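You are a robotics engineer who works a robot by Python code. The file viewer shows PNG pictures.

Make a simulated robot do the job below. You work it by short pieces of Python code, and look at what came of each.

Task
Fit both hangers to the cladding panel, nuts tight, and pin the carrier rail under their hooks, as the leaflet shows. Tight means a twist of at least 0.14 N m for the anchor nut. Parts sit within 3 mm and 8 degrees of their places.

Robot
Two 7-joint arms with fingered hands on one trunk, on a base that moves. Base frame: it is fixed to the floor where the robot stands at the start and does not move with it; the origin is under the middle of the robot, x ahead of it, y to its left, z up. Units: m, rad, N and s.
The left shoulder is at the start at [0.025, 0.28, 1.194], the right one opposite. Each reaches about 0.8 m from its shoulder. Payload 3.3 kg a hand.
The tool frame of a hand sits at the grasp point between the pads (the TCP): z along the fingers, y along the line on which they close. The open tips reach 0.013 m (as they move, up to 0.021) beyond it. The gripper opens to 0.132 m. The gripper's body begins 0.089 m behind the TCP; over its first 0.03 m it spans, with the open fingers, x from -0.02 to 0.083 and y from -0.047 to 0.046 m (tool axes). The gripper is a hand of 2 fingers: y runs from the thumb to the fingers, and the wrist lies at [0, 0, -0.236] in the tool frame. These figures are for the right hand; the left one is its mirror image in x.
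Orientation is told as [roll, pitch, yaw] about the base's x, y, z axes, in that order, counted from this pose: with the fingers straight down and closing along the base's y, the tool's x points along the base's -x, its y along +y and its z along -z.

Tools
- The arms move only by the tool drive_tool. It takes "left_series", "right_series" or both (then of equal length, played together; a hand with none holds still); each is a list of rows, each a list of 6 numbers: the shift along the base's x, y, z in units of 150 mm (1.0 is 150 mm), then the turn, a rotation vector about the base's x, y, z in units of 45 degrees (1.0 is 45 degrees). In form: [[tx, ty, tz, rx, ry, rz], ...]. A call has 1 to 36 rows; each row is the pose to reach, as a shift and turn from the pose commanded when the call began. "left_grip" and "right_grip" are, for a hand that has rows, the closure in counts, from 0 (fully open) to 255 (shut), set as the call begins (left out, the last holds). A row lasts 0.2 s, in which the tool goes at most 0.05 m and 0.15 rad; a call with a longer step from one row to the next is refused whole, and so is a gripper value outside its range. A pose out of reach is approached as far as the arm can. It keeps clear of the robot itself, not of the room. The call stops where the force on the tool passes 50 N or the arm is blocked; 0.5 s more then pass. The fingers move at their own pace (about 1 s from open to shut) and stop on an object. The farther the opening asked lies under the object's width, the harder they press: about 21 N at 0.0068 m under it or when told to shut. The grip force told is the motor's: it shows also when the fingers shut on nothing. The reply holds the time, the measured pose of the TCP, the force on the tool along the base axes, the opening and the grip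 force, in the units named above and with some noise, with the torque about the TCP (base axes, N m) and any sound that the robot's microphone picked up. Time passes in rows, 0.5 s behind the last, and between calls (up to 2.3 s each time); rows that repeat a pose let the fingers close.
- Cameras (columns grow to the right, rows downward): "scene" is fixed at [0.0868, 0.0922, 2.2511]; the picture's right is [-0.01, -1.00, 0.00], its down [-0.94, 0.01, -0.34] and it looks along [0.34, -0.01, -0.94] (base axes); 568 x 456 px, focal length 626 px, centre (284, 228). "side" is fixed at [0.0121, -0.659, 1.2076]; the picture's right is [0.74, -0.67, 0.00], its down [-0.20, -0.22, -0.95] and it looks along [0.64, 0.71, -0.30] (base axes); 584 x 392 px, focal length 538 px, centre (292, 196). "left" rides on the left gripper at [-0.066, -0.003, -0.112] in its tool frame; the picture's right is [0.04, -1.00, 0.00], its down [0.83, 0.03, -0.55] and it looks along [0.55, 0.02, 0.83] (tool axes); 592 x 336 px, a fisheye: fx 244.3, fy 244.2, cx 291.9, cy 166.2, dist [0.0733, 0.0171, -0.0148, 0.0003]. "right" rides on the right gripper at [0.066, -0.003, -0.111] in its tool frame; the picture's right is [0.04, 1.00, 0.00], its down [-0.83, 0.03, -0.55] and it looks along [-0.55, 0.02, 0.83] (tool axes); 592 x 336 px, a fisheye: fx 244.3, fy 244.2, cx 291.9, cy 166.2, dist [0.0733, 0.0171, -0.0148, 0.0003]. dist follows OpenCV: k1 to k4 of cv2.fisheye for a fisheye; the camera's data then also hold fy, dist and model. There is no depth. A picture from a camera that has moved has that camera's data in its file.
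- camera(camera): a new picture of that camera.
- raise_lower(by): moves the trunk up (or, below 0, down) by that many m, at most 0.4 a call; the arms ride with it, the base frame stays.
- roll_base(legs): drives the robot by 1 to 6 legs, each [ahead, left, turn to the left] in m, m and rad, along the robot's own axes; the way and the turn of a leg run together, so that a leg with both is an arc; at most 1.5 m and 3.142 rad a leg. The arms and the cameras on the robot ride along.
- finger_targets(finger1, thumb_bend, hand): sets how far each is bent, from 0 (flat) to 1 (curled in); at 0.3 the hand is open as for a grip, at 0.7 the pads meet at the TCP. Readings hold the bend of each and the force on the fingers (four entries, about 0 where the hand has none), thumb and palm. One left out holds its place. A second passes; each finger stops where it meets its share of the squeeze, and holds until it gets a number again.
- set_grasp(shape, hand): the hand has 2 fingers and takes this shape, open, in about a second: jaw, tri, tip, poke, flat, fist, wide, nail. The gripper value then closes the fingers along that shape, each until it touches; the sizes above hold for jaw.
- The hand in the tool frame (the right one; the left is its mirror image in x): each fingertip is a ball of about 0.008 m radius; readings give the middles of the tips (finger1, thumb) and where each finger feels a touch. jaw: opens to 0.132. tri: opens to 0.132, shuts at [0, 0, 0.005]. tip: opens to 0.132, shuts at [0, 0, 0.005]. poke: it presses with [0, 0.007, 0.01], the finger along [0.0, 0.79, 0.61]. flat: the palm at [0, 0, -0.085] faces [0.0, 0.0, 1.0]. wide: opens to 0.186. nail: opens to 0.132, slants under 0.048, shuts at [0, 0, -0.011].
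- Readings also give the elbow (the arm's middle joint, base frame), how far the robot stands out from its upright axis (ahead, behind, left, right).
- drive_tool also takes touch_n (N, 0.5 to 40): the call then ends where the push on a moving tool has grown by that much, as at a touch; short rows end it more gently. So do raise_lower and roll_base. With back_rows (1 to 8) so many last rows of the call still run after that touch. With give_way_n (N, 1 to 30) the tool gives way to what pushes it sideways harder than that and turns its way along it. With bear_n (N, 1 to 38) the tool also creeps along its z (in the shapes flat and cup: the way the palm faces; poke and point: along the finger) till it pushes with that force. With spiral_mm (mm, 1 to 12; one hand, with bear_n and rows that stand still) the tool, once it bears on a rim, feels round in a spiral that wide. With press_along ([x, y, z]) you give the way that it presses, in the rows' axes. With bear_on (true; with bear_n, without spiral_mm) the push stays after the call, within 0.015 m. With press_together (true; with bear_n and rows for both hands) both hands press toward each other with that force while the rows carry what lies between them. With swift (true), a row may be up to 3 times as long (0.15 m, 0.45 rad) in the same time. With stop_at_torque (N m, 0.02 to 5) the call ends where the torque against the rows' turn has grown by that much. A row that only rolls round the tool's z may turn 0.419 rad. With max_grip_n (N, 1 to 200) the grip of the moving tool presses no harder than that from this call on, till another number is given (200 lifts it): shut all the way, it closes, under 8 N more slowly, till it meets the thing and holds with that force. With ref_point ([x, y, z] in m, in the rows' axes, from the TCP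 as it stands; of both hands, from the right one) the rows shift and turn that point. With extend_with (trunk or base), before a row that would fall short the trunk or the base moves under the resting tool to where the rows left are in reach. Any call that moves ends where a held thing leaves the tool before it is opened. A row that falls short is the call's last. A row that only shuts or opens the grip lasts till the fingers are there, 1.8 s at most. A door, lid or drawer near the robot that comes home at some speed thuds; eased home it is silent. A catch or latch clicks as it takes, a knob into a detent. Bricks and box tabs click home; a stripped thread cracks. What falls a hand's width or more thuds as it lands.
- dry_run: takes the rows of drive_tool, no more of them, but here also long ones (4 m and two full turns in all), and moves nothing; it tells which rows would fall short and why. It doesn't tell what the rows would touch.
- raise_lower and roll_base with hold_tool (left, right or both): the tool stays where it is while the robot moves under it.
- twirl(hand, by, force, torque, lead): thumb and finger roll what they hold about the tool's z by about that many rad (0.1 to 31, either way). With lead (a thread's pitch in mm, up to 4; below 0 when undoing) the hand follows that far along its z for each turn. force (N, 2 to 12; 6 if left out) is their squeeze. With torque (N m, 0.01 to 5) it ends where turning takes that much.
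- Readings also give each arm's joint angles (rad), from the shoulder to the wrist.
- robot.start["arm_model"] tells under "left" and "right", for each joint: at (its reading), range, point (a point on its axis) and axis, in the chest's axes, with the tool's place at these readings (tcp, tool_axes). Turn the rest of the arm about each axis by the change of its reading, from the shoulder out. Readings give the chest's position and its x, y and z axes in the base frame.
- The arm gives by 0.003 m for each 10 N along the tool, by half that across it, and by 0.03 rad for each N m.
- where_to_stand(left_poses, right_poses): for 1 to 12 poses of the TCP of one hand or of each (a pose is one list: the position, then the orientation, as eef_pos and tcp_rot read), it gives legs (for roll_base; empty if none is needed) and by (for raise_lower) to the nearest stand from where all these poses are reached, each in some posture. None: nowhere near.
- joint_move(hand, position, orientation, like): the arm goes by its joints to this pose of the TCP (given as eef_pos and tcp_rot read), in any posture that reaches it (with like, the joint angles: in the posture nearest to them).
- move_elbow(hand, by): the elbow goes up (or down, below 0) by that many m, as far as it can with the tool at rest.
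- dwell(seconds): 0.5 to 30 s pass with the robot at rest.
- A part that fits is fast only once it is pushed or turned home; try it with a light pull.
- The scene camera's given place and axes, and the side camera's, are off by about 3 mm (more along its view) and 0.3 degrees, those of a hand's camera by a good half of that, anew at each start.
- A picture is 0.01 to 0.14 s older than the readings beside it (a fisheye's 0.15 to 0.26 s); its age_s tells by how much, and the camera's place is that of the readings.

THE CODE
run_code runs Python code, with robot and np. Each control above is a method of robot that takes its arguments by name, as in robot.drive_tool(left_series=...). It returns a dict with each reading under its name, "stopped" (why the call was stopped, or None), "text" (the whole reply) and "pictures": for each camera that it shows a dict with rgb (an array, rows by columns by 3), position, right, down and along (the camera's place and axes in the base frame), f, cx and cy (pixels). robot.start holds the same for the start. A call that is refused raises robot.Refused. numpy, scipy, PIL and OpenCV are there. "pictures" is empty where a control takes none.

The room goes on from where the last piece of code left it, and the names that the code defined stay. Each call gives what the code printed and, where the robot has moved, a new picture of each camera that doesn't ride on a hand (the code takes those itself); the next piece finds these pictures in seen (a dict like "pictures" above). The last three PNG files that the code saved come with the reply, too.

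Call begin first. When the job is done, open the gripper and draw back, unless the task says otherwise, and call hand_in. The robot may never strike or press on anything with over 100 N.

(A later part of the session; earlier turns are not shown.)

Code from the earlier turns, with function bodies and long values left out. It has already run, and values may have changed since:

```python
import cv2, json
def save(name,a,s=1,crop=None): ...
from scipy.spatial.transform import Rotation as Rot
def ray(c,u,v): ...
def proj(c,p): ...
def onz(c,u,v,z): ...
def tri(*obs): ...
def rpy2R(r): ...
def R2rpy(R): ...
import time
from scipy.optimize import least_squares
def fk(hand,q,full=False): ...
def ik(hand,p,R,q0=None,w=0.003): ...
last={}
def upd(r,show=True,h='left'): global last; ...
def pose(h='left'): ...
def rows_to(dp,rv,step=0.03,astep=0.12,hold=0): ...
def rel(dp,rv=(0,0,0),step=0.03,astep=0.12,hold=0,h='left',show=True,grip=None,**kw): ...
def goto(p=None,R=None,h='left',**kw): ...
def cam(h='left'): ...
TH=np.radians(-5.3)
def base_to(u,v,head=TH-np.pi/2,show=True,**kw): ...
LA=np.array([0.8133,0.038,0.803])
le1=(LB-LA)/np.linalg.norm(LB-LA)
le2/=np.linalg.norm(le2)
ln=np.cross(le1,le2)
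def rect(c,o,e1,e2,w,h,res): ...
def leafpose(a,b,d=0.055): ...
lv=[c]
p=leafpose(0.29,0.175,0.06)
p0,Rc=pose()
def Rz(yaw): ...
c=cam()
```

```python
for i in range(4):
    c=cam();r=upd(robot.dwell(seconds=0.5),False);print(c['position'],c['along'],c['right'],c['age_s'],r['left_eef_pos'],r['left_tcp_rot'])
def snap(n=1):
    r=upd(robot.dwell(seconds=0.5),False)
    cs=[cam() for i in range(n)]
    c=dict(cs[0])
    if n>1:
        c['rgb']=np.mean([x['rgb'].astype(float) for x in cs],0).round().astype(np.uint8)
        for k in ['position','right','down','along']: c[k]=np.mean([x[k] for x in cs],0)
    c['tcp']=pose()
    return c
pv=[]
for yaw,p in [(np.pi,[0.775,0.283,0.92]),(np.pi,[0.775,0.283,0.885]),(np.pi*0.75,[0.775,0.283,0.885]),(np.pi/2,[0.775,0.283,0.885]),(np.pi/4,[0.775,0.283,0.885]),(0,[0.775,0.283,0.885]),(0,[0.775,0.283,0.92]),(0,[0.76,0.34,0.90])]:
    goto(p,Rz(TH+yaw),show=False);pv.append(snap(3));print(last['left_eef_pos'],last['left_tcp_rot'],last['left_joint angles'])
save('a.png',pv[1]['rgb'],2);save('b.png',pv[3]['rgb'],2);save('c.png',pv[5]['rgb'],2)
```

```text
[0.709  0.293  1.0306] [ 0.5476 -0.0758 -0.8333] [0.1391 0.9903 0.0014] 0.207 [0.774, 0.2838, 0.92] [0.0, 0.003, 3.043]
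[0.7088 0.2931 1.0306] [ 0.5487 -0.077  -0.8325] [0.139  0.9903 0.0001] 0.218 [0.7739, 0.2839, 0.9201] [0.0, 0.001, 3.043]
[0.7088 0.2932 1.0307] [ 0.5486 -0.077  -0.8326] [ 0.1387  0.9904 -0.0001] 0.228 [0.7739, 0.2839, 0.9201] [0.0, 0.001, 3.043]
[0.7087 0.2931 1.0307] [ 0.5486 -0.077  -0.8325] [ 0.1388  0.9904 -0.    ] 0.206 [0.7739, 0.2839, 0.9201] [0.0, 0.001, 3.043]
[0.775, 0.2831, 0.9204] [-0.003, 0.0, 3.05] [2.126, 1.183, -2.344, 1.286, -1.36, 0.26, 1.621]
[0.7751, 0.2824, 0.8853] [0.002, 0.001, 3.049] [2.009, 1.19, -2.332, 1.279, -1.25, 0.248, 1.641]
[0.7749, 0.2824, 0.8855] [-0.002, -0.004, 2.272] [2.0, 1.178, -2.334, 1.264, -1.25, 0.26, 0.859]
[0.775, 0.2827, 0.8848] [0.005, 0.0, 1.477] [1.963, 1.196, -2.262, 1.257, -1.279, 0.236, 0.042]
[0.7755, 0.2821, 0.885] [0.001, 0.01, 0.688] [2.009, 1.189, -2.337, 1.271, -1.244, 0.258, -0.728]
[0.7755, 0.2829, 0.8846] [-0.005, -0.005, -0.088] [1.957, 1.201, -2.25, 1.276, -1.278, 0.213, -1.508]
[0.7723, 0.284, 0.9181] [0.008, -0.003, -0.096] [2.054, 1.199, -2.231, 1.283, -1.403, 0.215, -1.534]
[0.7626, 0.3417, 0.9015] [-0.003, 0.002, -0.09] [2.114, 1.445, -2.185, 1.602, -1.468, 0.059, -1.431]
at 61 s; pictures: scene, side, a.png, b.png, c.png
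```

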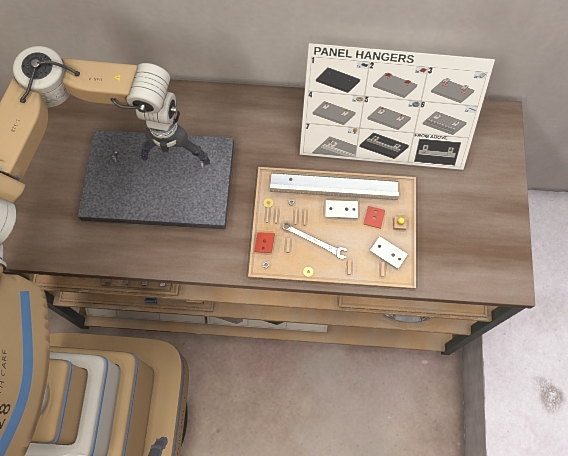

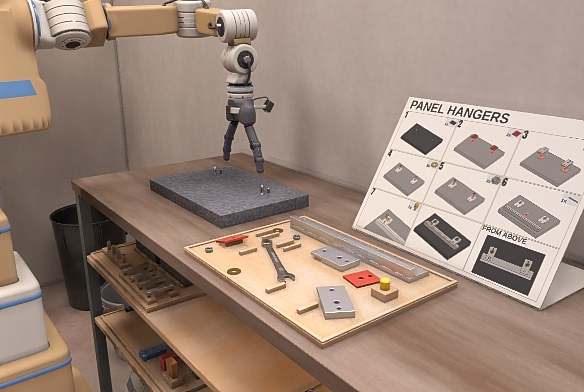

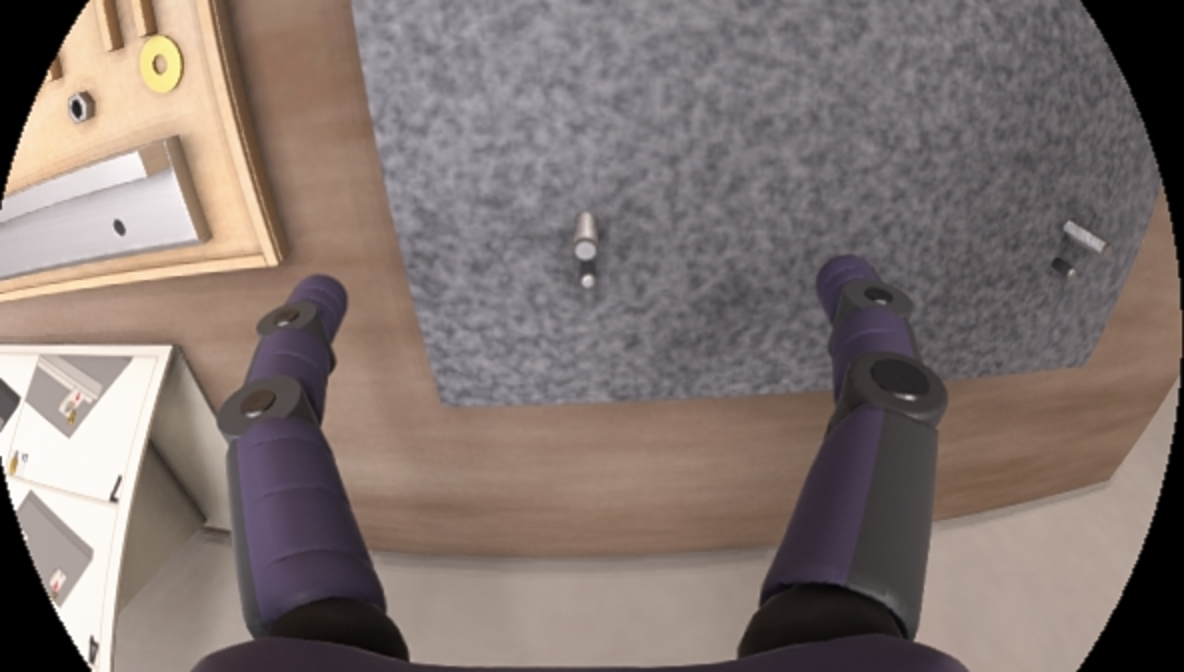

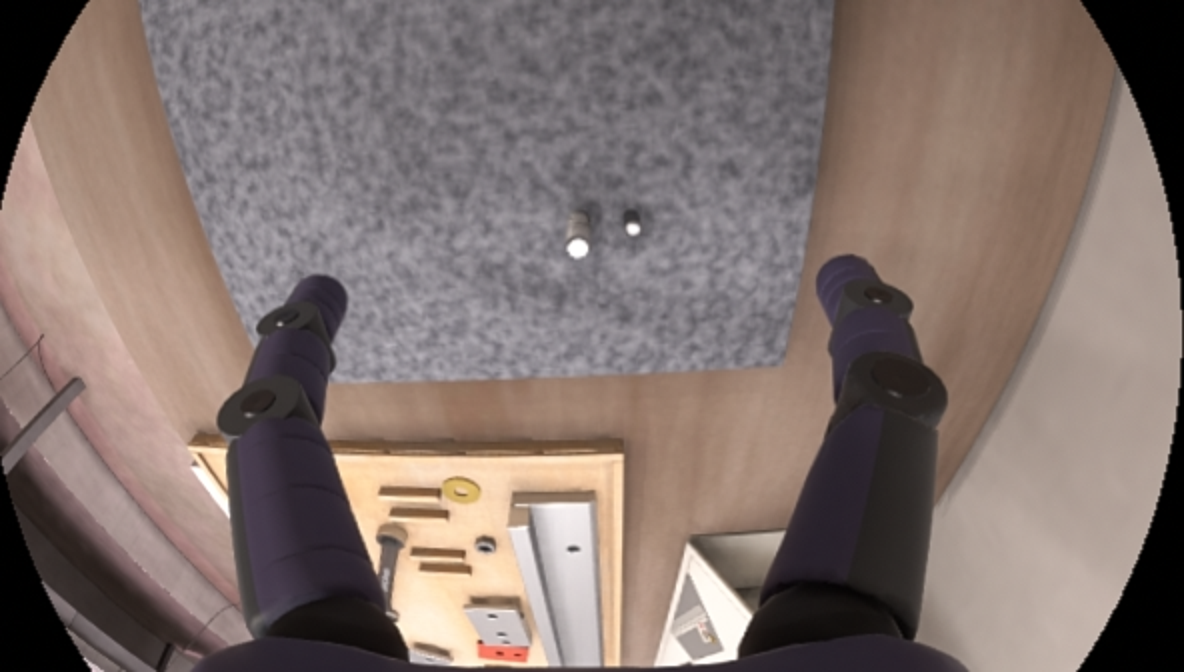

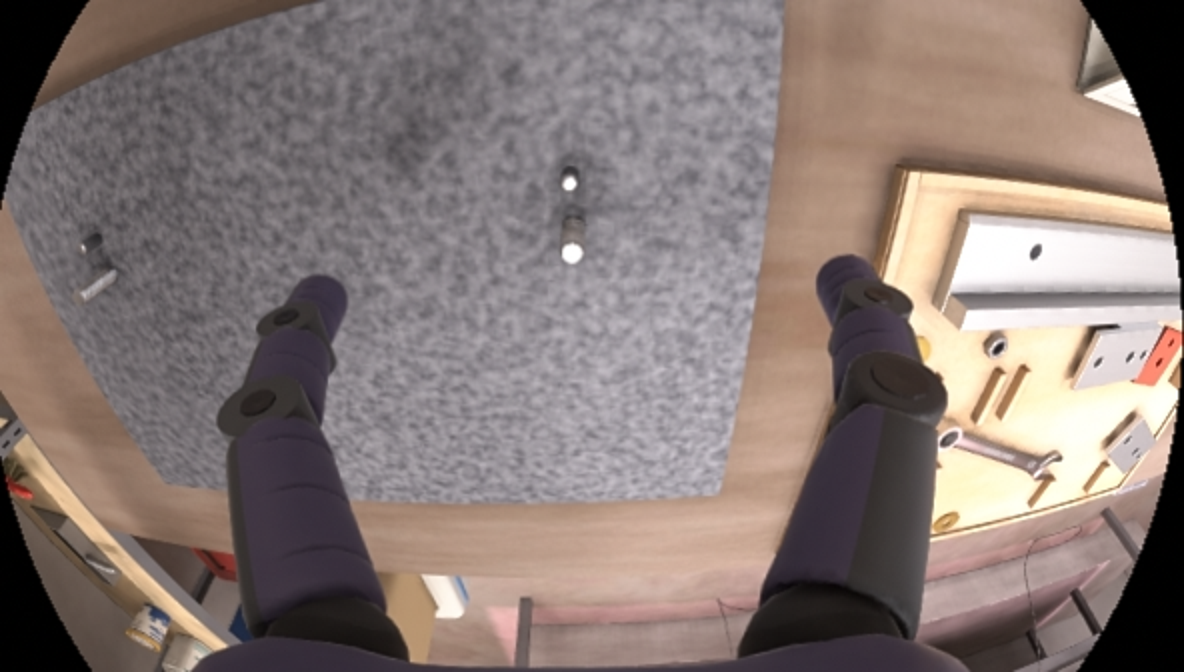

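```python
def corr(c,x):
    # x: dt (camera axes), drot (camera axes)
    Rc=np.stack([c['right'],c['down'],c['along']],1)
    u_,s_,vt=np.linalg.svd(Rc);Rc=u_@vt
    d=dict(c);d['position']=c['position']+Rc@x[:3]
    Rn=Rc@Rot.from_rotvec(x[3:6]).as_matrix()
    d['right'],d['down'],d['along']=Rn.T
    return d
def rays(c,uv):
    uv=np.atleast_2d(np.asarray(uv,float))
    x=(uv[:,0]-c['cx'])/c['f'];y=(uv[:,1]-c['cy'])/c['fy'];rd=np.hypot(x,y);th=rd.copy();k=c['dist']
    for i in range(8):
        th-=(th*(1+k[0]*th**2+k[1]*th**4+k[2]*th**6+k[3]*th**8)-rd)/(1+3*k[0]*th**2+5*k[1]*th**4+7*k[2]*th**6+9*k[3]*th**8)
    s=np.sin(th)/np.maximum(rd,1e-9)
    return np.outer(x*s,c['right'])+np.outer(y*s,c['down'])+np.outer(np.cos(th),c['along'])
def onzs(c,uv,z):
    d=rays(c,uv);return c['position']+d*((z-c['position'][2])/d[:,2])[:,None]
ex=np.array([1.,0,0]);ey=np.array([0,1.,0]);ez=np.array([0,0,1.])
def gray(a):
    g=cv2.cvtColor(a,cv2.COLOR_RGB2GRAY).astype(np.float32)
    return cv2.GaussianBlur(g,(0,0),1.0)-cv2.GaussianBlur(g,(0,0),8)
def matches(c1,c2,z,o=(0.66,0.21),w=0.2,h=0.22,res=0.0005,ps=20,sr=16,thr=0.8):
    O=np.array([o[0],o[1],z]);g1=gray(rect(c1,O,ex,ey,w,h,res));g2=gray(rect(c2,O,ex,ey,w,h,res));out=[]
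    for j in range(ps+sr,g1.shape[0]-ps-sr,20):
        for i in range(ps+sr,g1.shape[1]-ps-sr,20):
            t=g1[j-ps:j+ps+1,i-ps:i+ps+1]
            if t.std()<2 or np.abs(t).max()>45: continue
            m=cv2.matchTemplate(g2[j-ps-sr:j+ps+sr+1,i-ps-sr:i+ps+sr+1],t,cv2.TM_CCOEFF_NORMED)
            _,mx,_,(a,b)=cv2.minMaxLoc(m)
            if mx<thr or a in(0,2*sr) or b in(0,2*sr): continue
            da=0.5*(m[b,a-1]-m[b,a+1])/(m[b,a-1]-2*m[b,a]+m[b,a+1]);db=0.5*(m[b-1,a]-m[b+1,a])/(m[b-1,a]-2*m[b,a]+m[b+1,a])
            p1=O+res*np.array([i,j,0]);p2=O+res*np.array([i+a+da-sr,j+b+db-sr,0])
            out.append(np.r_[proj(c1,p1),proj(c2,p2)])
    return np.array(out)
X=np.r_[np.zeros(6),0.832]
for it in range(2):
    M=[]
    for i in range(len(pv)):
        for j in range(i+1,len(pv)):
            m=matches(corr(pv[i],X),corr(pv[j],X),X[6])
            if len(m)>3: M.append((i,j,m))
    def res_(x):
        cs=[corr(c,x) for c in pv]
        return np.concatenate([(onzs(cs[i],m[:,:2],x[6])-onzs(cs[j],m[:,2:],x[6]))[:,:2].ravel() for i,j,m in M]+[x[:3]*0.3,x[3:6]*0.15])*1000
    s=least_squares(res_,X,loss='soft_l1',f_scale=0.3,x_scale=0.001);X=s.x
    print(len(M),sum(len(m) for _,_,m in M),X,np.median(np.abs(s.fun)),s.fun.std())
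cs=[corr(c,X) for c in pv]
for i,j,m in M: print(i,j,len(m),np.median((onzs(cs[i],m[:,:2],X[6])-onzs(cs[j],m[:,2:],X[6]))[:,:2],0)*1000)
```

```text
22 4225 [ 0.0018 -0.0152  0.0279 -0.0084  0.0073 -0.0164  0.8035] 0.29753255315601024 0.8752861591586804
28 5144 [ 0.0023 -0.0095  0.0181 -0.0133  0.0039 -0.0137  0.8151] 0.448577912732645 0.9041258332730495
0 1 227 [-1.399   0.6543]
0 2 165 [0.1636 0.8238]
0 3 146 [-2.3909  0.6799]
0 4 179 [-0.4979  0.579 ]
0 5 194 [-1.1276  0.4062]
0 6 207 [-0.9293  0.6092]
0 7 177 [-0.8928  0.4337]
1 2 151 [1.495  0.1949]
1 3 137 [-1.032   0.0517]
1 4 167 [ 0.8517 -0.0454]
1 5 167 [ 0.2597 -0.1783]
1 6 182 [0.4637 0.0062]
1 7 156 [ 0.4969 -0.2536]
2 3 157 [-2.4554 -0.0967]
2 4 157 [-0.4804 -0.1138]
2 5 189 [-1.2149 -0.3737]
2 6 187 [-0.9617 -0.1489]
2 7 140 [-0.923  -0.2708]
3 4 166 [ 2.1103 -0.0589]
3 5 181 [ 1.4139 -0.3729]
3 6 182 [ 1.639  -0.1556]
3 7 148 [ 1.7426 -0.2472]
4 5 204 [-0.5267 -0.3463]
4 6 222 [-0.268  -0.0659]
4 7 205 [-0.2026 -0.1611]
5 6 275 [0.1661 0.3151]
5 7 227 [0.2099 0.2157]
6 7 249 [ 0.0826 -0.0845]
at 61 s; pictures: none, as the robot has not moved
```

```python
def corrw(c,d):
    # world shift d[:3], world rotation d[3:6] about the TCP
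    o=dict(c);Rd=Rot.from_rotvec(d[3:6]).as_matrix();t=c['tcp'][0]
    o['position']=t+Rd@(c['position']-t)+d[:3]
    for k in ['right','down','along']: o[k]=Rd@c[k]
    return o
n=len(pv)
def unpack(x): return [corrw(corr(c,x[:6]),x[7+6*i:13+6*i]) for i,c in enumerate(pv)]
def res2(x):
    cs=unpack(x);out=[]
    for i,j,m in M:
        out.append((proj(cs[j],onzs(cs[i],m[:,:2],x[6]))-m[:,2:]).ravel()/0.6)
    d=x[7:].reshape(n,6)
    return np.concatenate(out+[x[:3]/0.0012,x[3:6]/0.003,(d[:,:3]/0.0006).ravel(),(d[:,3:]/0.002).ravel()])
x0=np.r_[np.zeros(6),0.832,np.zeros(6*n)]
s=least_squares(res2,x0,loss='soft_l1',x_scale=0.001);x=s.x
print(x[:7],np.median(np.abs(s.fun))*0.6)
for i in range(n): print(i,x[7+6*i:13+6*i]*1000,R2rpy(pv[i]['tcp'][1]))
for c in pv:
    p,R=c['tcp'];print(R.T@(c['position']-p),R.T@c['along'],R.T@c['right'])
```

```text
[ 0.0018  0.0034  0.001  -0.0017  0.0024  0.0002  0.8339] 0.0333485993164544
0 [ 1.1675 -0.5666 -0.1921 -1.0825 -0.7731 -1.1809] [-0.003  0.     3.05 ]
1 [-0.6073  0.2419 -0.2482 -2.2291  0.3383 -0.2718] [0.002 0.001 3.049]
2 [ 0.8743  0.403   0.0755 -0.2932 -0.812  -0.5787] [-0.002 -0.004  2.272]
3 [-1.5716  0.2021  0.1532 -2.5335 -0.6241 -0.2265] [0.005 0.    1.477]
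4 [ 0.1897 -0.4273 -0.1767  0.0145 -1.4036  0.5082] [0.001 0.01  0.688]
5 [-0.3067 -0.5835 -0.0164 -0.8626 -0.9324  0.8268] [-0.005 -0.005 -0.088]
6 [-0.2221  0.1769  0.8032 -1.1779  0.0199  1.1972] [ 0.008 -0.003 -0.096]
7 [ 0.2878  0.286  -0.1076  0.7271 -0.8261 -0.0007] [-0.003  0.002 -0.09 ]
[-0.0662 -0.003  -0.1107] [0.5526 0.0234 0.8331] [ 0.0393 -0.9993  0.0021]
[-0.0631 -0.0021 -0.1109] [0.5514 0.0226 0.834 ] [ 0.0388 -0.9993  0.0014]
[-0.0647 -0.0026 -0.1103] [0.5531 0.024  0.8327] [ 0.0398 -0.9992  0.0024]
[-0.0651 -0.0053 -0.1105] [0.5517 0.023  0.8337] [ 0.0411 -0.9992  0.0004]
[-0.0659 -0.0029 -0.111 ] [0.5505 0.0224 0.8346] [ 0.0414 -0.9992 -0.0004]
[-0.0658 -0.0029 -0.1112] [0.5517 0.0255 0.8335] [ 0.0418 -0.9991  0.0029]
[-0.0659 -0.0026 -0.1116] [0.5508 0.0229 0.8344] [ 0.0425 -0.9991 -0.0005]
[-0.0658 -0.0027 -0.1112] [0.5534 0.0211 0.8327] [ 0.0395 -0.9993 -0.0008]
at 61 s; pictures: none, as the robot has not moved
```

```python
goto([0.775,0.283,0.885],Rz(TH+np.pi/2),show=True)
for i in range(10):
    r=upd(robot.dwell(seconds=0.5),False);c=cam();print(r['clock'],r['left_eef_pos'],r['left_tcp_rot'],r['chest position'],r['robot x, y, heading'],c['position'],c['age_s'])
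```

```text
t 64.2 stop: None p [0.7746, 0.2809, 0.8831] rot [0.0, -0.003, 1.477] F [-1.3, -0.4, -0.2] T [0.0, 0.03, 0.01] w 0.1319 g 0.0
    ["left joints allow a turn about the tool's z of: [3.142, -2.967]"]
64.7 [0.7748, 0.2806, 0.8832] [-0.001, 0.001, 1.473] [0.2179, 0.6702, 1.2126] [0.2138, 0.6767, -1.659] [0.7834 0.3462 0.995 ] 0.207
65.2 [0.7748, 0.2807, 0.8832] [-0.001, 0.001, 1.473] [0.2179, 0.6703, 1.2126] [0.2138, 0.6767, -1.659] [0.7834 0.3463 0.995 ] 0.217
65.7 [0.7748, 0.2807, 0.8832] [-0.001, 0.001, 1.473] [0.2179, 0.6703, 1.2126] [0.2138, 0.6767, -1.659] [0.7834 0.3463 0.995 ] 0.228
66.2 [0.7748, 0.2807, 0.8832] [-0.001, 0.001, 1.473] [0.2179, 0.6703, 1.2126] [0.2138, 0.6767, -1.659] [0.7834 0.3463 0.995 ] 0.238
66.7 [0.7748, 0.2807, 0.8832] [-0.001, 0.001, 1.473] [0.2179, 0.6703, 1.2126] [0.2138, 0.6767, -1.659] [0.7834 0.3463 0.995 ] 0.216
67.2 [0.7748, 0.2807, 0.8832] [-0.001, 0.001, 1.473] [0.2179, 0.6703, 1.2126] [0.2138, 0.6767, -1.659] [0.7834 0.3463 0.995 ] 0.226
67.7 [0.7748, 0.2807, 0.8832] [-0.001, 0.001, 1.473] [0.2179, 0.6703, 1.2126] [0.2138, 0.6767, -1.659] [0.7834 0.3463 0.995 ] 0.237
68.2 [0.7748, 0.2807, 0.8832] [-0.001, 0.001, 1.473] [0.2179, 0.6703, 1.2126] [0.2138, 0.6767, -1.659] [0.7834 0.3463 0.995 ] 0.214
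68.8 [0.7748, 0.2807, 0.8832] [-0.001, 0.001, 1.473] [0.2179, 0.6703, 1.2126] [0.2138, 0.6767, -1.659] [0.7834 0.3463 0.995 ] 0.225
69.3 [0.7748, 0.2807, 0.8832] [-0.001, 0.001, 1.473] [0.2179, 0.6703, 1.2126] [0.2138, 0.6767, -1.659] [0.7834 0.3463 0.995 ] 0.235
at 69 s; pictures: scene, side
```

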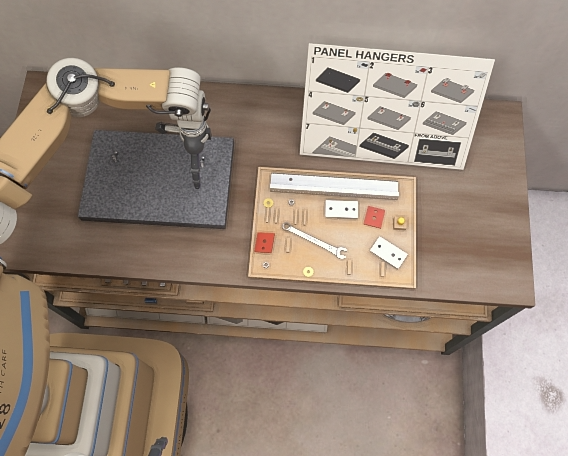

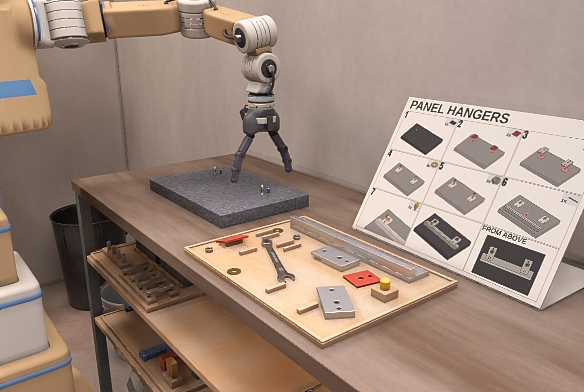

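```python
def snap(n=2,verbose=False):
    prev=None
    for k in range(12):
        r=upd(robot.dwell(seconds=0.5),False);c=cam()
        cur=np.r_[c['position'],c['along']*0.15,c['right']*0.15,r['left_eef_pos']]
        if verbose: print('   ',r['clock'],r['left_eef_pos'],r['left_tcp_rot'],c['position'],r['chest position'])
        if prev is not None and np.abs(cur-prev).max()<0.00021: break
        prev=cur
    cs=[c]+[cam() for i in range(n-1)]
    c=dict(c)
    c['rgb']=np.mean([x['rgb'].astype(float) for x in cs],0).round().astype(np.uint8)
    for k in ['position','right','down','along']: c[k]=np.mean([x[k] for x in cs],0)
    c['tcp']=pose()
    return c
pv_old=pv;pv=[]
for yaw,p in [(np.pi/2,[0.775,0.283,0.885]),(np.pi/4,[0.775,0.283,0.885]),(0,[0.775,0.283,0.885]),(0,[0.775,0.283,0.92]),(np.pi/2,[0.775,0.283,0.92]),(np.pi,[0.775,0.283,0.92]),(np.pi,[0.775,0.283,0.885]),(np.pi*0.75,[0.775,0.283,0.885])]:
    goto(p,Rz(TH+yaw),show=False);print(last['left_eef_pos'],last['left_tcp_rot']);pv.append(snap(2,True))
for c in pv:
    p,R=c['tcp'];print(R.T@(c['position']-p),R.T@c['along'],R.T@c['right'])
```

```text
[0.775, 0.2838, 0.8852] [0.002, -0.001, 1.482]
    70.4 [0.7751, 0.2838, 0.8852] [0.002, -0.001, 1.482] [0.7832 0.3481 0.9978] [0.2179, 0.6703, 1.2126]
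    70.9 [0.775, 0.2838, 0.8852] [0.002, -0.001, 1.482] [0.7832 0.348  0.9978] [0.2179, 0.6703, 1.2126]
[0.7746, 0.2839, 0.8851] [0.0, -0.001, 0.691]
    73.2 [0.7746, 0.2839, 0.8851] [-0.002, 0.0, 0.693] [0.8277 0.3243 0.9978] [0.2186, 0.671, 1.2163]
    73.7 [0.7746, 0.2839, 0.8851] [-0.002, 0.0, 0.693] [0.8277 0.3243 0.9978] [0.2186, 0.671, 1.2163]
[0.7763, 0.282, 0.8879] [-0.002, 0.003, -0.098]
    75.9 [0.7765, 0.2822, 0.8878] [0.0, 0.001, -0.095] [0.8401 0.2726 0.9986] [0.2186, 0.671, 1.2163]
    76.4 [0.7765, 0.2823, 0.8878] [0.0, 0.001, -0.095] [0.8402 0.2727 0.9985] [0.2186, 0.671, 1.2163]
[0.7735, 0.2826, 0.9186] [-0.003, 0.002, -0.094]
    77.6 [0.7736, 0.2828, 0.9181] [0.001, -0.001, -0.095] [0.8385 0.2749 1.032 ] [0.2186, 0.6711, 1.2163]
    78.1 [0.773, 0.2836, 0.9187] [0.001, -0.001, -0.095] [0.8385 0.2748 1.0319] [0.2186, 0.671, 1.2163]
    78.6 [0.773, 0.2836, 0.9187] [0.001, -0.001, -0.095] [0.8385 0.2748 1.0319] [0.2186, 0.671, 1.2163]
[0.7767, 0.2823, 0.9211] [-0.003, -0.005, 1.485]
    82.4 [0.7766, 0.2821, 0.9213] [-0.003, -0.005, 1.484] [0.7831 0.3468 1.0316] [0.2186, 0.671, 1.2165]
    82.9 [0.7766, 0.2821, 0.9213] [-0.003, -0.005, 1.484] [0.7831 0.3468 1.0316] [0.2186, 0.671, 1.2165]
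[0.7746, 0.2828, 0.9169] [-0.003, 0.004, 3.053]
    86.6 [0.7744, 0.2827, 0.9169] [-0.003, 0.004, 3.051] [0.7085 0.2908 1.0301] [0.2186, 0.6708, 1.2213]
    87.1 [0.7745, 0.2827, 0.9169] [-0.003, 0.004, 3.051] [0.7086 0.2909 1.0302] [0.2186, 0.6708, 1.2213]
[0.7751, 0.2855, 0.8861] [0.002, 0.003, 3.049]
    88.4 [0.7754, 0.285, 0.8859] [0.002, 0.003, 3.049] [0.7094 0.2934 0.998 ] [0.2187, 0.6708, 1.2213]
    88.9 [0.7754, 0.285, 0.886] [0.002, 0.003, 3.049] [0.7094 0.2934 0.9981] [0.2186, 0.6708, 1.2213]
[0.7743, 0.2821, 0.8851] [0.002, -0.008, 2.259]
    91.1 [0.7743, 0.2818, 0.885] [0.0, -0.008, 2.263] [0.7362 0.3331 0.9959] [0.2182, 0.6699, 1.2201]
    91.6 [0.7743, 0.2818, 0.885] [0.0, -0.008, 2.263] [0.7362 0.3331 0.9959] [0.2182, 0.6699, 1.2201]
[-0.0648 -0.0022 -0.1125] [0.5519 0.0218 0.8337] [ 0.042  -0.9992 -0.0017]
[-0.0667 -0.0031 -0.1127] [0.5531 0.0248 0.8329] [ 0.0402 -0.9992  0.003 ]
[-0.0642 -0.0035 -0.1108] [0.5523 0.0215 0.8334] [ 0.0402 -0.9991 -0.001 ]
[-0.0662 -0.0024 -0.1131] [0.5549 0.0203 0.8317] [ 0.0396 -0.9992 -0.0019]
[-0.0656 -0.0012 -0.11  ] [0.5545 0.0239 0.8319] [ 0.0406 -0.9992  0.0016]
[-0.0659 -0.0025 -0.1136] [0.5524 0.0209 0.8333] [ 0.0401 -0.9992 -0.0016]
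[-0.0662 -0.002  -0.1123] [0.5515 0.0211 0.8339] [ 0.0391 -0.9992 -0.0005]
[-0.0647 -0.0034 -0.1104] [0.5544 0.0239 0.832 ] [ 0.0408 -0.9992  0.0016]
at 92 s; pictures: scene, side
```

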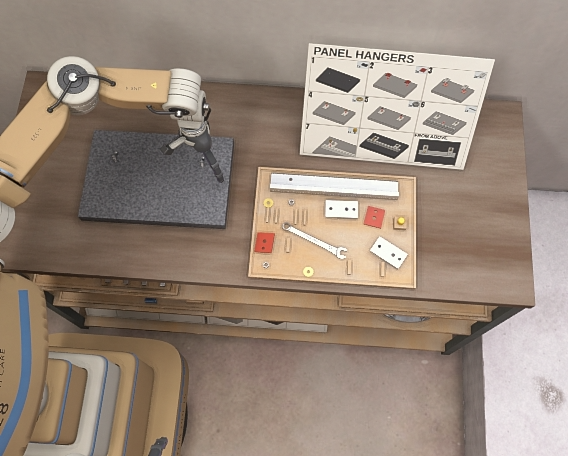

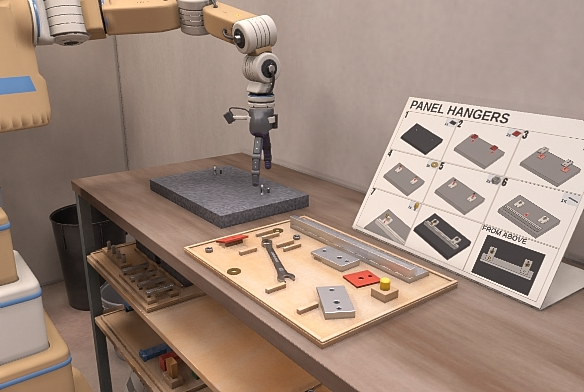

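```python
allv=pv_old+pv;n=len(allv)
X=np.r_[x[:6],0.8339]
M=[]
for i in range(n):
    for j in range(i+1,n):
        if (j-i) in (1,2,3,5,8):
            m=matches(corr(allv[i],X),corr(allv[j],X),X[6])
            if len(m)>3: M.append((i,j,m[::2]))
def unpack(x): return [corrw(corr(c,x[:6]),x[7+6*i:13+6*i]) for i,c in enumerate(allv)]
def res2(x):
    cs=unpack(x);out=[]
    for i,j,m in M:
        out.append((proj(cs[j],onzs(cs[i],m[:,:2],x[6]))-m[:,2:]).ravel()/0.15)
    d=x[7:].reshape(n,6)
    return np.concatenate(out+[x[:3]/0.002,x[3:6]/0.003,(d[:,:3]/0.0006).ravel(),(d[:,3:]/0.0012).ravel()])
t=time.time()
s=least_squares(res2,np.r_[X,np.zeros(6*n)],loss='soft_l1',x_scale=0.001,max_nfev=30);xb=s.x
print(time.time()-t,xb[:7],np.median(np.abs(s.fun))*0.15)
CS=unpack(xb);ZP=xb[6];HE=xb[:6]
T=[];Rs=[]
for i,c in enumerate(CS):
    p,R=c['tcp'];Rc=np.stack([c['right'],c['down'],c['along']],1)
    T.append(R.T@(c['position']-p));Rs.append(R.T@Rc)
    print(i,xb[7+6*i:13+6*i]*1000,T[-1])
TC=np.mean(T,0);RC=Rot.from_matrix(Rs).mean().as_matrix()
print(TC,np.std(T,0));print(RC)
def tcp_of(c):
    Rc=np.stack([c['right'],c['down'],c['along']],1);R=Rc@RC.T
    return c['position']-R@TC,R
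for c in CS: p,R=tcp_of(c);print(p,R2rpy(R),c['tcp'][0]-p)
```

```text
81.3402156829834 [ 0.0015  0.0033  0.0015 -0.002   0.0026  0.0008  0.8336] 0.03237255589223764
0 [ 0.6481 -0.3082 -0.1279 -1.8918 -1.1626 -1.2502] [-0.062  -0.0044 -0.1111]
1 [-1.0896  0.5327 -0.1679 -3.6582 -0.0839 -0.3938] [-0.0606 -0.0044 -0.1113]
2 [ 0.5876  0.7227  0.1951 -0.8441 -0.5444 -0.5662] [-0.0613 -0.005  -0.1111]
3 [-1.674   0.4459  0.2676 -2.8881 -0.5108 -0.0948] [-0.0621 -0.0049 -0.1112]
4 [ 0.1577 -0.3721 -0.0805 -0.2737 -1.5607  0.7635] [-0.062  -0.0045 -0.1115]
5 [-0.4479 -0.7034  0.107  -1.1958 -1.8489  0.9335] [-0.0615 -0.0049 -0.112 ]
6 [-0.3626  0.0959  0.8788 -1.7134 -0.6932  1.3655] [-0.0617 -0.0037 -0.1132]
7 [ 0.1753  0.13   -0.1247  0.1684 -1.3576  0.1216] [-0.0621 -0.004  -0.1118]
8 [ 0.2567  0.3578 -0.155  -1.8298  0.0165  1.0915] [-0.0617 -0.0038 -0.1129]
9 [-0.9506 -0.7331 -0.2754 -0.5636 -2.4128 -0.2533] [-0.0616 -0.0042 -0.1131]
10 [ 0.3974  0.2939 -0.456  -0.1962 -2.4372  1.0301] [-0.0606 -0.0045 -0.1111]
11 [ 0.1163 -0.0587 -0.9092 -0.5524 -3.6516  0.4059] [-0.0622 -0.0038 -0.1131]
12 [ 0.4598  0.3     1.004  -1.7709 -2.4028 -0.5252] [-0.0624 -0.0028 -0.1115]
13 [ 0.1031 -0.3143 -0.1328 -3.5586  0.3924 -1.2678] [-0.0621 -0.0041 -0.114 ]
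14 [ 0.8892 -0.1774 -0.1802 -3.2836 -1.2416 -0.1826] [-0.0618 -0.0037 -0.1126]
15 [-1.543  -0.2899  0.9636 -2.3742  0.4203 -0.8649] [-0.062  -0.0037 -0.1118]
[-0.0617 -0.0042 -0.1121] [0.0005 0.0006 0.0009]
[[ 0.0396  0.8314  0.5543]
 [-0.9992  0.034   0.0205]
 [-0.0018 -0.5546  0.8321]]
[0.7749 0.283  0.9195] [0.0001 0.0014 3.0499] [0.0001 0.0001 0.0009]
[0.7761 0.2822 0.8844] [0.0063 0.0001 3.0502] [-0.001   0.0002  0.0009]
[0.7758 0.2823 0.8846] [-0.0001 -0.0022  2.2721] [-0.0009  0.0001  0.0009]
[0.7758 0.2827 0.884 ] [0.0038 0.0019 1.4762] [-0.0008 -0.      0.0008]
[0.7764 0.282  0.8843] [-0.0015  0.0067  0.6878] [-0.0009  0.0001  0.0007]
[0.7756 0.2823 0.8843] [-0.0039 -0.0078 -0.0885] [-0.0001  0.0006  0.0003]
[0.7726 0.2841 0.919 ] [ 0.005  -0.0058 -0.0967] [-0.0003 -0.0001 -0.0009]
[0.763  0.3416 0.9012] [-0.0043  0.0017 -0.0889] [-0.0004  0.0001  0.0003]
[0.7749 0.2837 0.8861] [-0.0006  0.0001  1.4815] [ 0.0001  0.0001 -0.0009]
[0.7746 0.2839 0.8861] [-0.0017 -0.0008  0.6929] [ 0.     0.    -0.001]
[0.7756 0.2818 0.8866] [-0.0016 -0.0016 -0.0938] [0.0009 0.0005 0.0012]
[0.7735 0.2835 0.9196] [-0.0018 -0.0017 -0.0938] [-0.0005  0.0001 -0.0009]
[0.7754 0.2824 0.921 ] [-0.0046 -0.001   1.4832] [ 0.0012 -0.0003  0.0003]
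[0.7741 0.2825 0.9188] [-0.0018  0.0039  3.05  ] [ 0.0004  0.0002 -0.0019]
[0.7754 0.2844 0.8866] [0.0039 0.0034 3.0502] [ 0.      0.0006 -0.0006]
[0.7738 0.2811 0.885 ] [ 0.0027 -0.0041  2.2617] [ 0.0005  0.0007 -0.    ]
at 92 s; pictures: none, as the robot has not moved
```

```python
from PIL import ImageDraw
CT=dict(position=TC,right=RC[:,0],down=RC[:,1],along=RC[:,2],**{k:CS[0][k] for k in ['f','fy','cx','cy','dist','model']})  # camera in the tool frame
def zoom(c,center,half=(40,30),s=12,polys=(),pts=(),img=None):
    u0=int(round(center[0]-half[0]));v0=int(round(center[1]-half[1]))
    a=c['rgb'] if img is None else img
    Mx=np.array([[1/s,0,u0+0.5/s-0.5],[0,1/s,v0+0.5/s-0.5]])
    o=cv2.warpAffine(np.ascontiguousarray(a),Mx,(2*half[0]*s,2*half[1]*s),flags=cv2.INTER_CUBIC|cv2.WARP_INVERSE_MAP)
    for pl,col in polys:
        q=((np.asarray(pl)-[u0,v0]+0.5)*s-0.5)
        cv2.polylines(o,[np.round(q*16).astype(np.int32)],True,col,1,cv2.LINE_AA,4)
    for p,col in pts:
        q=((np.asarray(p)-[u0,v0]+0.5)*s-0.5).round().astype(int);cv2.drawMarker(o,tuple(int(t) for t in q),col,cv2.MARKER_CROSS,10,1)
    return o
def circ(p,r,n=40,e1=ex,e2=ey):
    a=np.linspace(0,2*np.pi,n,endpoint=False);return np.asarray(p)+r*(np.outer(np.cos(a),e1)+np.outer(np.sin(a),e2))
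def ball(c,p,r):
    d=np.asarray(p)-c['position'];d/=np.linalg.norm(d);e1=np.cross(d,[0.3,0.5,0.8]);e1/=np.linalg.norm(e1)
    return proj(c,circ(p,r,40,e1,np.cross(d,e1)))
RED=(255,0,0);GRN=(0,255,0);BLU=(0,128,255)
ims=[zoom(CS[14],proj(CT,t),(30,30),8,polys=[(ball(CT,t,0.008),GRN)]) for t in np.array(last['left_fingertips'])]
save('a.png',np.hstack(ims))
# bright tops
def blob(c,uv,r=7,dark=False,ch=None):
    g=c['rgb'].astype(float).mean(2) if ch is None else ch
    if dark:g=-g
    u,v=int(round(uv[0])),int(round(uv[1]));w=g[v-r:v+r+1,u-r:u+r+1]
    w=cv2.resize(w,None,fx=8,fy=8,interpolation=cv2.INTER_CUBIC)
    th=(np.percentile(w,97)+np.percentile(w,45))/2
    nl,lab,st,cen=cv2.connectedComponentsWithStats((w>th).astype(np.uint8));k=1+np.argmax(st[1:,4])
    return (cen[k]+0.5)/8-0.5+[u-r,v-r],st[k,4]/64
s2,e=tri((CS[3],577/2-.25,247/2-.25),(CS[5],572/2-.25,252/2-.25),(CS[1],585/2-.25,250/2-.25));print(s2,e)
l2,e=tri((CS[3],633/2-.25,229/2-.25),(CS[5],569.5/2-.25,183/2-.25),(CS[1],587.5/2-.25,281/2-.25));print(l2,e)
for nm,p0,r in [('stud',s2,8),('pin',l2,6)]:
    ob=[(c,*blob(c,proj(c,p0),r)[0]) for c in CS[2:6]+CS[8:13]]
    p,e=tri(*ob);print(nm,p,e,[round(2*np.sqrt(blob(c,proj(c,p0),r)[1]/np.pi/(abs((p-c['position'])[2])/np.linalg.norm(p-c['position'])))*np.linalg.norm(p-c['position'])/244*1000,1) for c,_,_ in ob])
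    if nm=='stud': s2=p
    else: l2=p
ims=[zoom(c,proj(c,s2),(30,30),8,polys=[(proj(c,circ(s2,0.003)),GRN),(proj(c,circ([*s2[:2],ZP],0.003)),GRN),(proj(c,circ(l2,0.0025)),RED),(proj(c,circ([*l2[:2],ZP],0.0025)),RED)]) for c in [CS[8],CS[10],CS[14]]]
save('b.png',np.hstack(ims))
```

```text
[0.7758 0.2842 0.8584] [0.0002, 0.0002, 0.0002]
[0.7938 0.2826 0.8449] [0.0001, 0.0001, 0.0001]
stud [0.7758 0.2841 0.859 ] [0.0001, 0.0, 0.0, 0.0001, 0.0, 0.0001, 0.0, 0.0001, 0.0001] [np.float64(6.0), np.float64(6.2), np.float64(6.1), np.float64(6.4), np.float64(6.1), np.float64(6.3), np.float64(6.3), np.float64(6.5), np.float64(6.4)]
pin [0.7937 0.2826 0.8446] [0.0003, 0.0001, 0.0001, 0.0001, 0.0001, 0.0001, 0.0001, 0.0001, 0.0001] [np.float64(4.1), np.float64(4.2), np.float64(4.2), np.float64(4.4), np.float64(4.3), np.float64(4.1), np.float64(4.2), np.float64(4.3), np.float64(4.4)]
at 92 s; pictures: a.png, b.png
```

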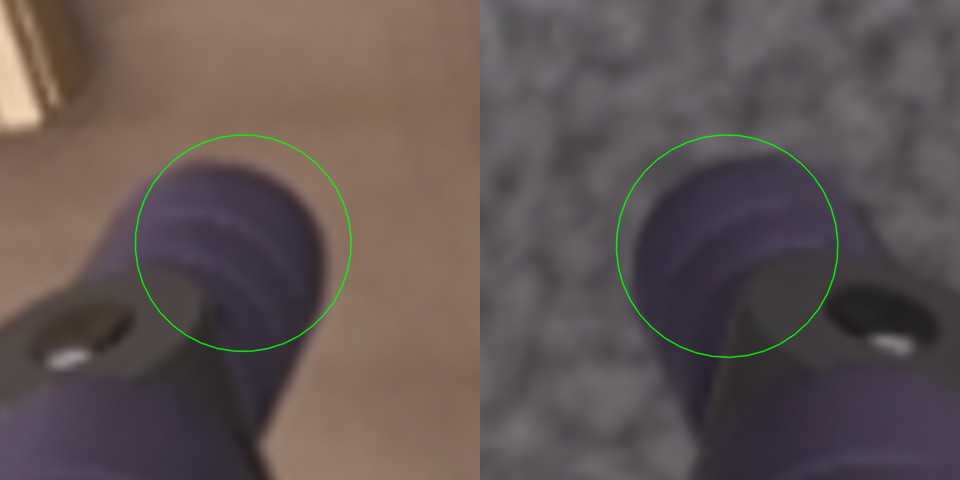

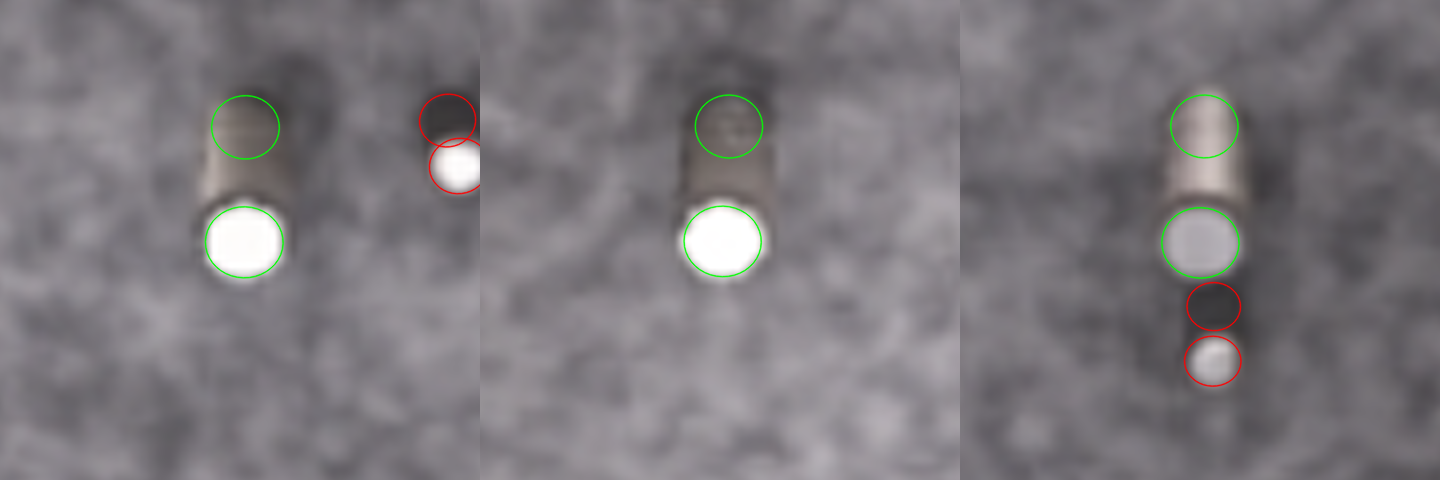

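```python
FM=np.ones((336,592),np.uint8)
cv2.fillPoly(FM,[np.array([(160,130),(182,145),(172,215),(202,300),(215,336),(85,336),(112,310),(103,200),(125,155)]),np.array([(420,120),(442,128),(462,150),(480,200),(475,310),(500,336),(360,336),(374,295),(408,195),(402,135)])],0)
FM[320:]=0;FM[:3]=0
yy,xx=np.mgrid[:336,:592];FM[np.hypot(xx-292,yy-166)>270]=0
MO=np.array([0.60,0.19]);MRES=0.0005;MW,MH=0.29,0.41
def maplayer(c,mask=FM):
    O=np.r_[MO,ZP];im=rect(c,O,ex,ey,MW,MH,MRES)
    mk=rect({**c,'rgb':mask*255},O,ex,ey,MW,MH,MRES)>250
    xs=np.arange(0,MW,MRES);ys=np.arange(0,MH,MRES);Pp=O+xs[None,:,None]*ex+ys[:,None,None]*ey
    d=np.linalg.norm(Pp-c['position'],axis=2);w=mk*(0.17/d)**8
    return cv2.cvtColor(im,cv2.COLOR_RGB2GRAY).astype(np.float32),w
def buildmap(cs):
    a=0;b=0
    for c in cs:
        g,w=maplayer(c);m=(w>0).astype(np.float32)
        lo=cv2.GaussianBlur(g*m,(0,0),8)/np.maximum(cv2.GaussianBlur(m,(0,0),8),1e-3)
        hp=np.clip((g-lo)/np.maximum(lo,10)*110,-40,40)
        a=a+hp*w;b=b+w
    return cv2.GaussianBlur((a/np.maximum(b,1e-9)).astype(np.float32),(0,0),0.8),b
MAP,MAPW=buildmap(CS)
def setpose(c,p,Rc):
    d=dict(c);d['position']=p;d['right'],d['down'],d['along']=Rc.T;return d
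def locate(c,verbose=True,ps=16,thr=0.8,maxd=0.27):
    c=corr(c,HE) if not c.get('cal') else c
    c['cal']=True;O=np.r_[MO,ZP];c0=c
    for it,sr in enumerate([14,4]):
        g=gray(rect(c,O,ex,ey,MW,MH,MRES));PP=[];UV=[]
        for j in range(ps+14,g.shape[0]-ps-14,14):
            for i in range(ps+14,g.shape[1]-ps-14,14):
                p1=O+MRES*np.array([i,j,0])
                if np.linalg.norm(p1-c['position'])>maxd or MAPW[j-ps:j+ps+1:ps,i-ps:i+ps+1:ps].min()<0.02: continue
                t=g[j-ps:j+ps+1,i-ps:i+ps+1]
                if t.std()<1.5 or np.abs(t).max()>45: continue
                m=cv2.matchTemplate(MAP[j-ps-sr:j+ps+sr+1,i-ps-sr:i+ps+sr+1],t,cv2.TM_CCOEFF_NORMED)
                _,mx,_,(a,b)=cv2.minMaxLoc(m)
                if mx<thr or a in(0,2*sr) or b in(0,2*sr): continue
                da=0.5*(m[b,a-1]-m[b,a+1])/(m[b,a-1]-2*m[b,a]+m[b,a+1]);db=0.5*(m[b-1,a]-m[b+1,a])/(m[b-1,a]-2*m[b,a]+m[b+1,a])
                PP.append(O+MRES*np.array([i+a+da-sr,j+b+db-sr,0]));UV.append(proj(c,p1))
        if len(PP)<8:
            print('locate failed',len(PP));c0['loc']=tcp_of(c0);return c0
        PP=np.array(PP);UV=np.array(UV)
        f=lambda x:np.r_[((proj(corr(c0,x),PP)-UV)/0.15).ravel(),x[:3]/0.001,x[3:]/0.003]
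        s=least_squares(f,np.zeros(6),loss='cauchy' if it else 'soft_l1',x_scale=0.001);c=corr(c0,s.x)
    c['loc']=tcp_of(c)
    if verbose: print('loc n',len(PP),'med',round(np.median(np.abs(s.fun))*0.15,3),'tcp',c['loc'][0],R2rpy(c['loc'][1]),'read-loc',(c['tcp'][0]-c['loc'][0])*1000)
    return c
goto([0.775,0.283,0.89],Rz(TH+np.pi),show=False)
more=[]
base_to(0.155,0.80)
c=locate(snap());more.append(c);MAP,MAPW=buildmap(CS+more)
base_to(0.155,0.90)
c=locate(snap());more.append(c);MAP,MAPW=buildmap(CS+more)
for yaw in [np.pi,np.pi/2,0]:
    goto([0.794,0.503,0.885],Rz(TH+yaw),show=False);c=locate(snap());more.append(c);MAP,MAPW=buildmap(CS+more);print(last['left_joint angles'])
save('a.png',np.clip(MAP*3+128,0,255).astype(np.uint8))
save('b.png',more[-2]['rgb'],2)
```

```text
t 95.2 stop: None p [0.7892, 0.3889, 0.8899] rot [-0.002, 0.002, 3.041] F [0.0, -0.3, 0.3] T [-0.01, 0.02, -0.02] w 0.1319 g 0.1
base u,v,head 0.15766885754574506 0.8055077537554928 -1.664
loc n 885 med 0.038 tcp [0.7899 0.3894 0.8899] [-0.0008  0.0032  3.0415] read-loc [-0.5628 -0.4339  0.1183]
t 98.0 stop: None p [0.7958, 0.4854, 0.8903] rot [-0.002, 0.002, 3.041] F [0.2, -0.7, 0.2] T [0.03, -0.02, 0.0] w 0.1319 g 0.1
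base u,v,head 0.15849159225224507 0.8994855336164935 -1.663
loc n 746 med 0.048 tcp [0.7964 0.4861 0.8897] [-0.0014  0.0024  3.0415] read-loc [-0.5204 -0.4262  0.7277]
loc n 783 med 0.033 tcp [0.7935 0.5028 0.8849] [-0.0026  0.0008  3.0501] read-loc [-0.519  -0.4863 -0.8515]
[1.794, 1.283, -1.991, 1.328, -1.368, 0.106, 1.613]
loc n 726 med 0.031 tcp [0.7957 0.504  0.8853] [ 0.0046 -0.0036  1.4757] read-loc [-0.279  -0.1458  0.8568]
[1.927, 1.274, -2.169, 1.337, -1.325, 0.161, 0.047]
loc n 922 med 0.045 tcp [0.7943 0.5039 0.8843] [ 0.0014  0.0053 -0.0895] read-loc [ 0.6789 -0.642   0.3596]
[1.927, 1.265, -2.22, 1.346, -1.272, 0.175, -1.497]
at 109 s; pictures: scene, side, a.png, b.png
```

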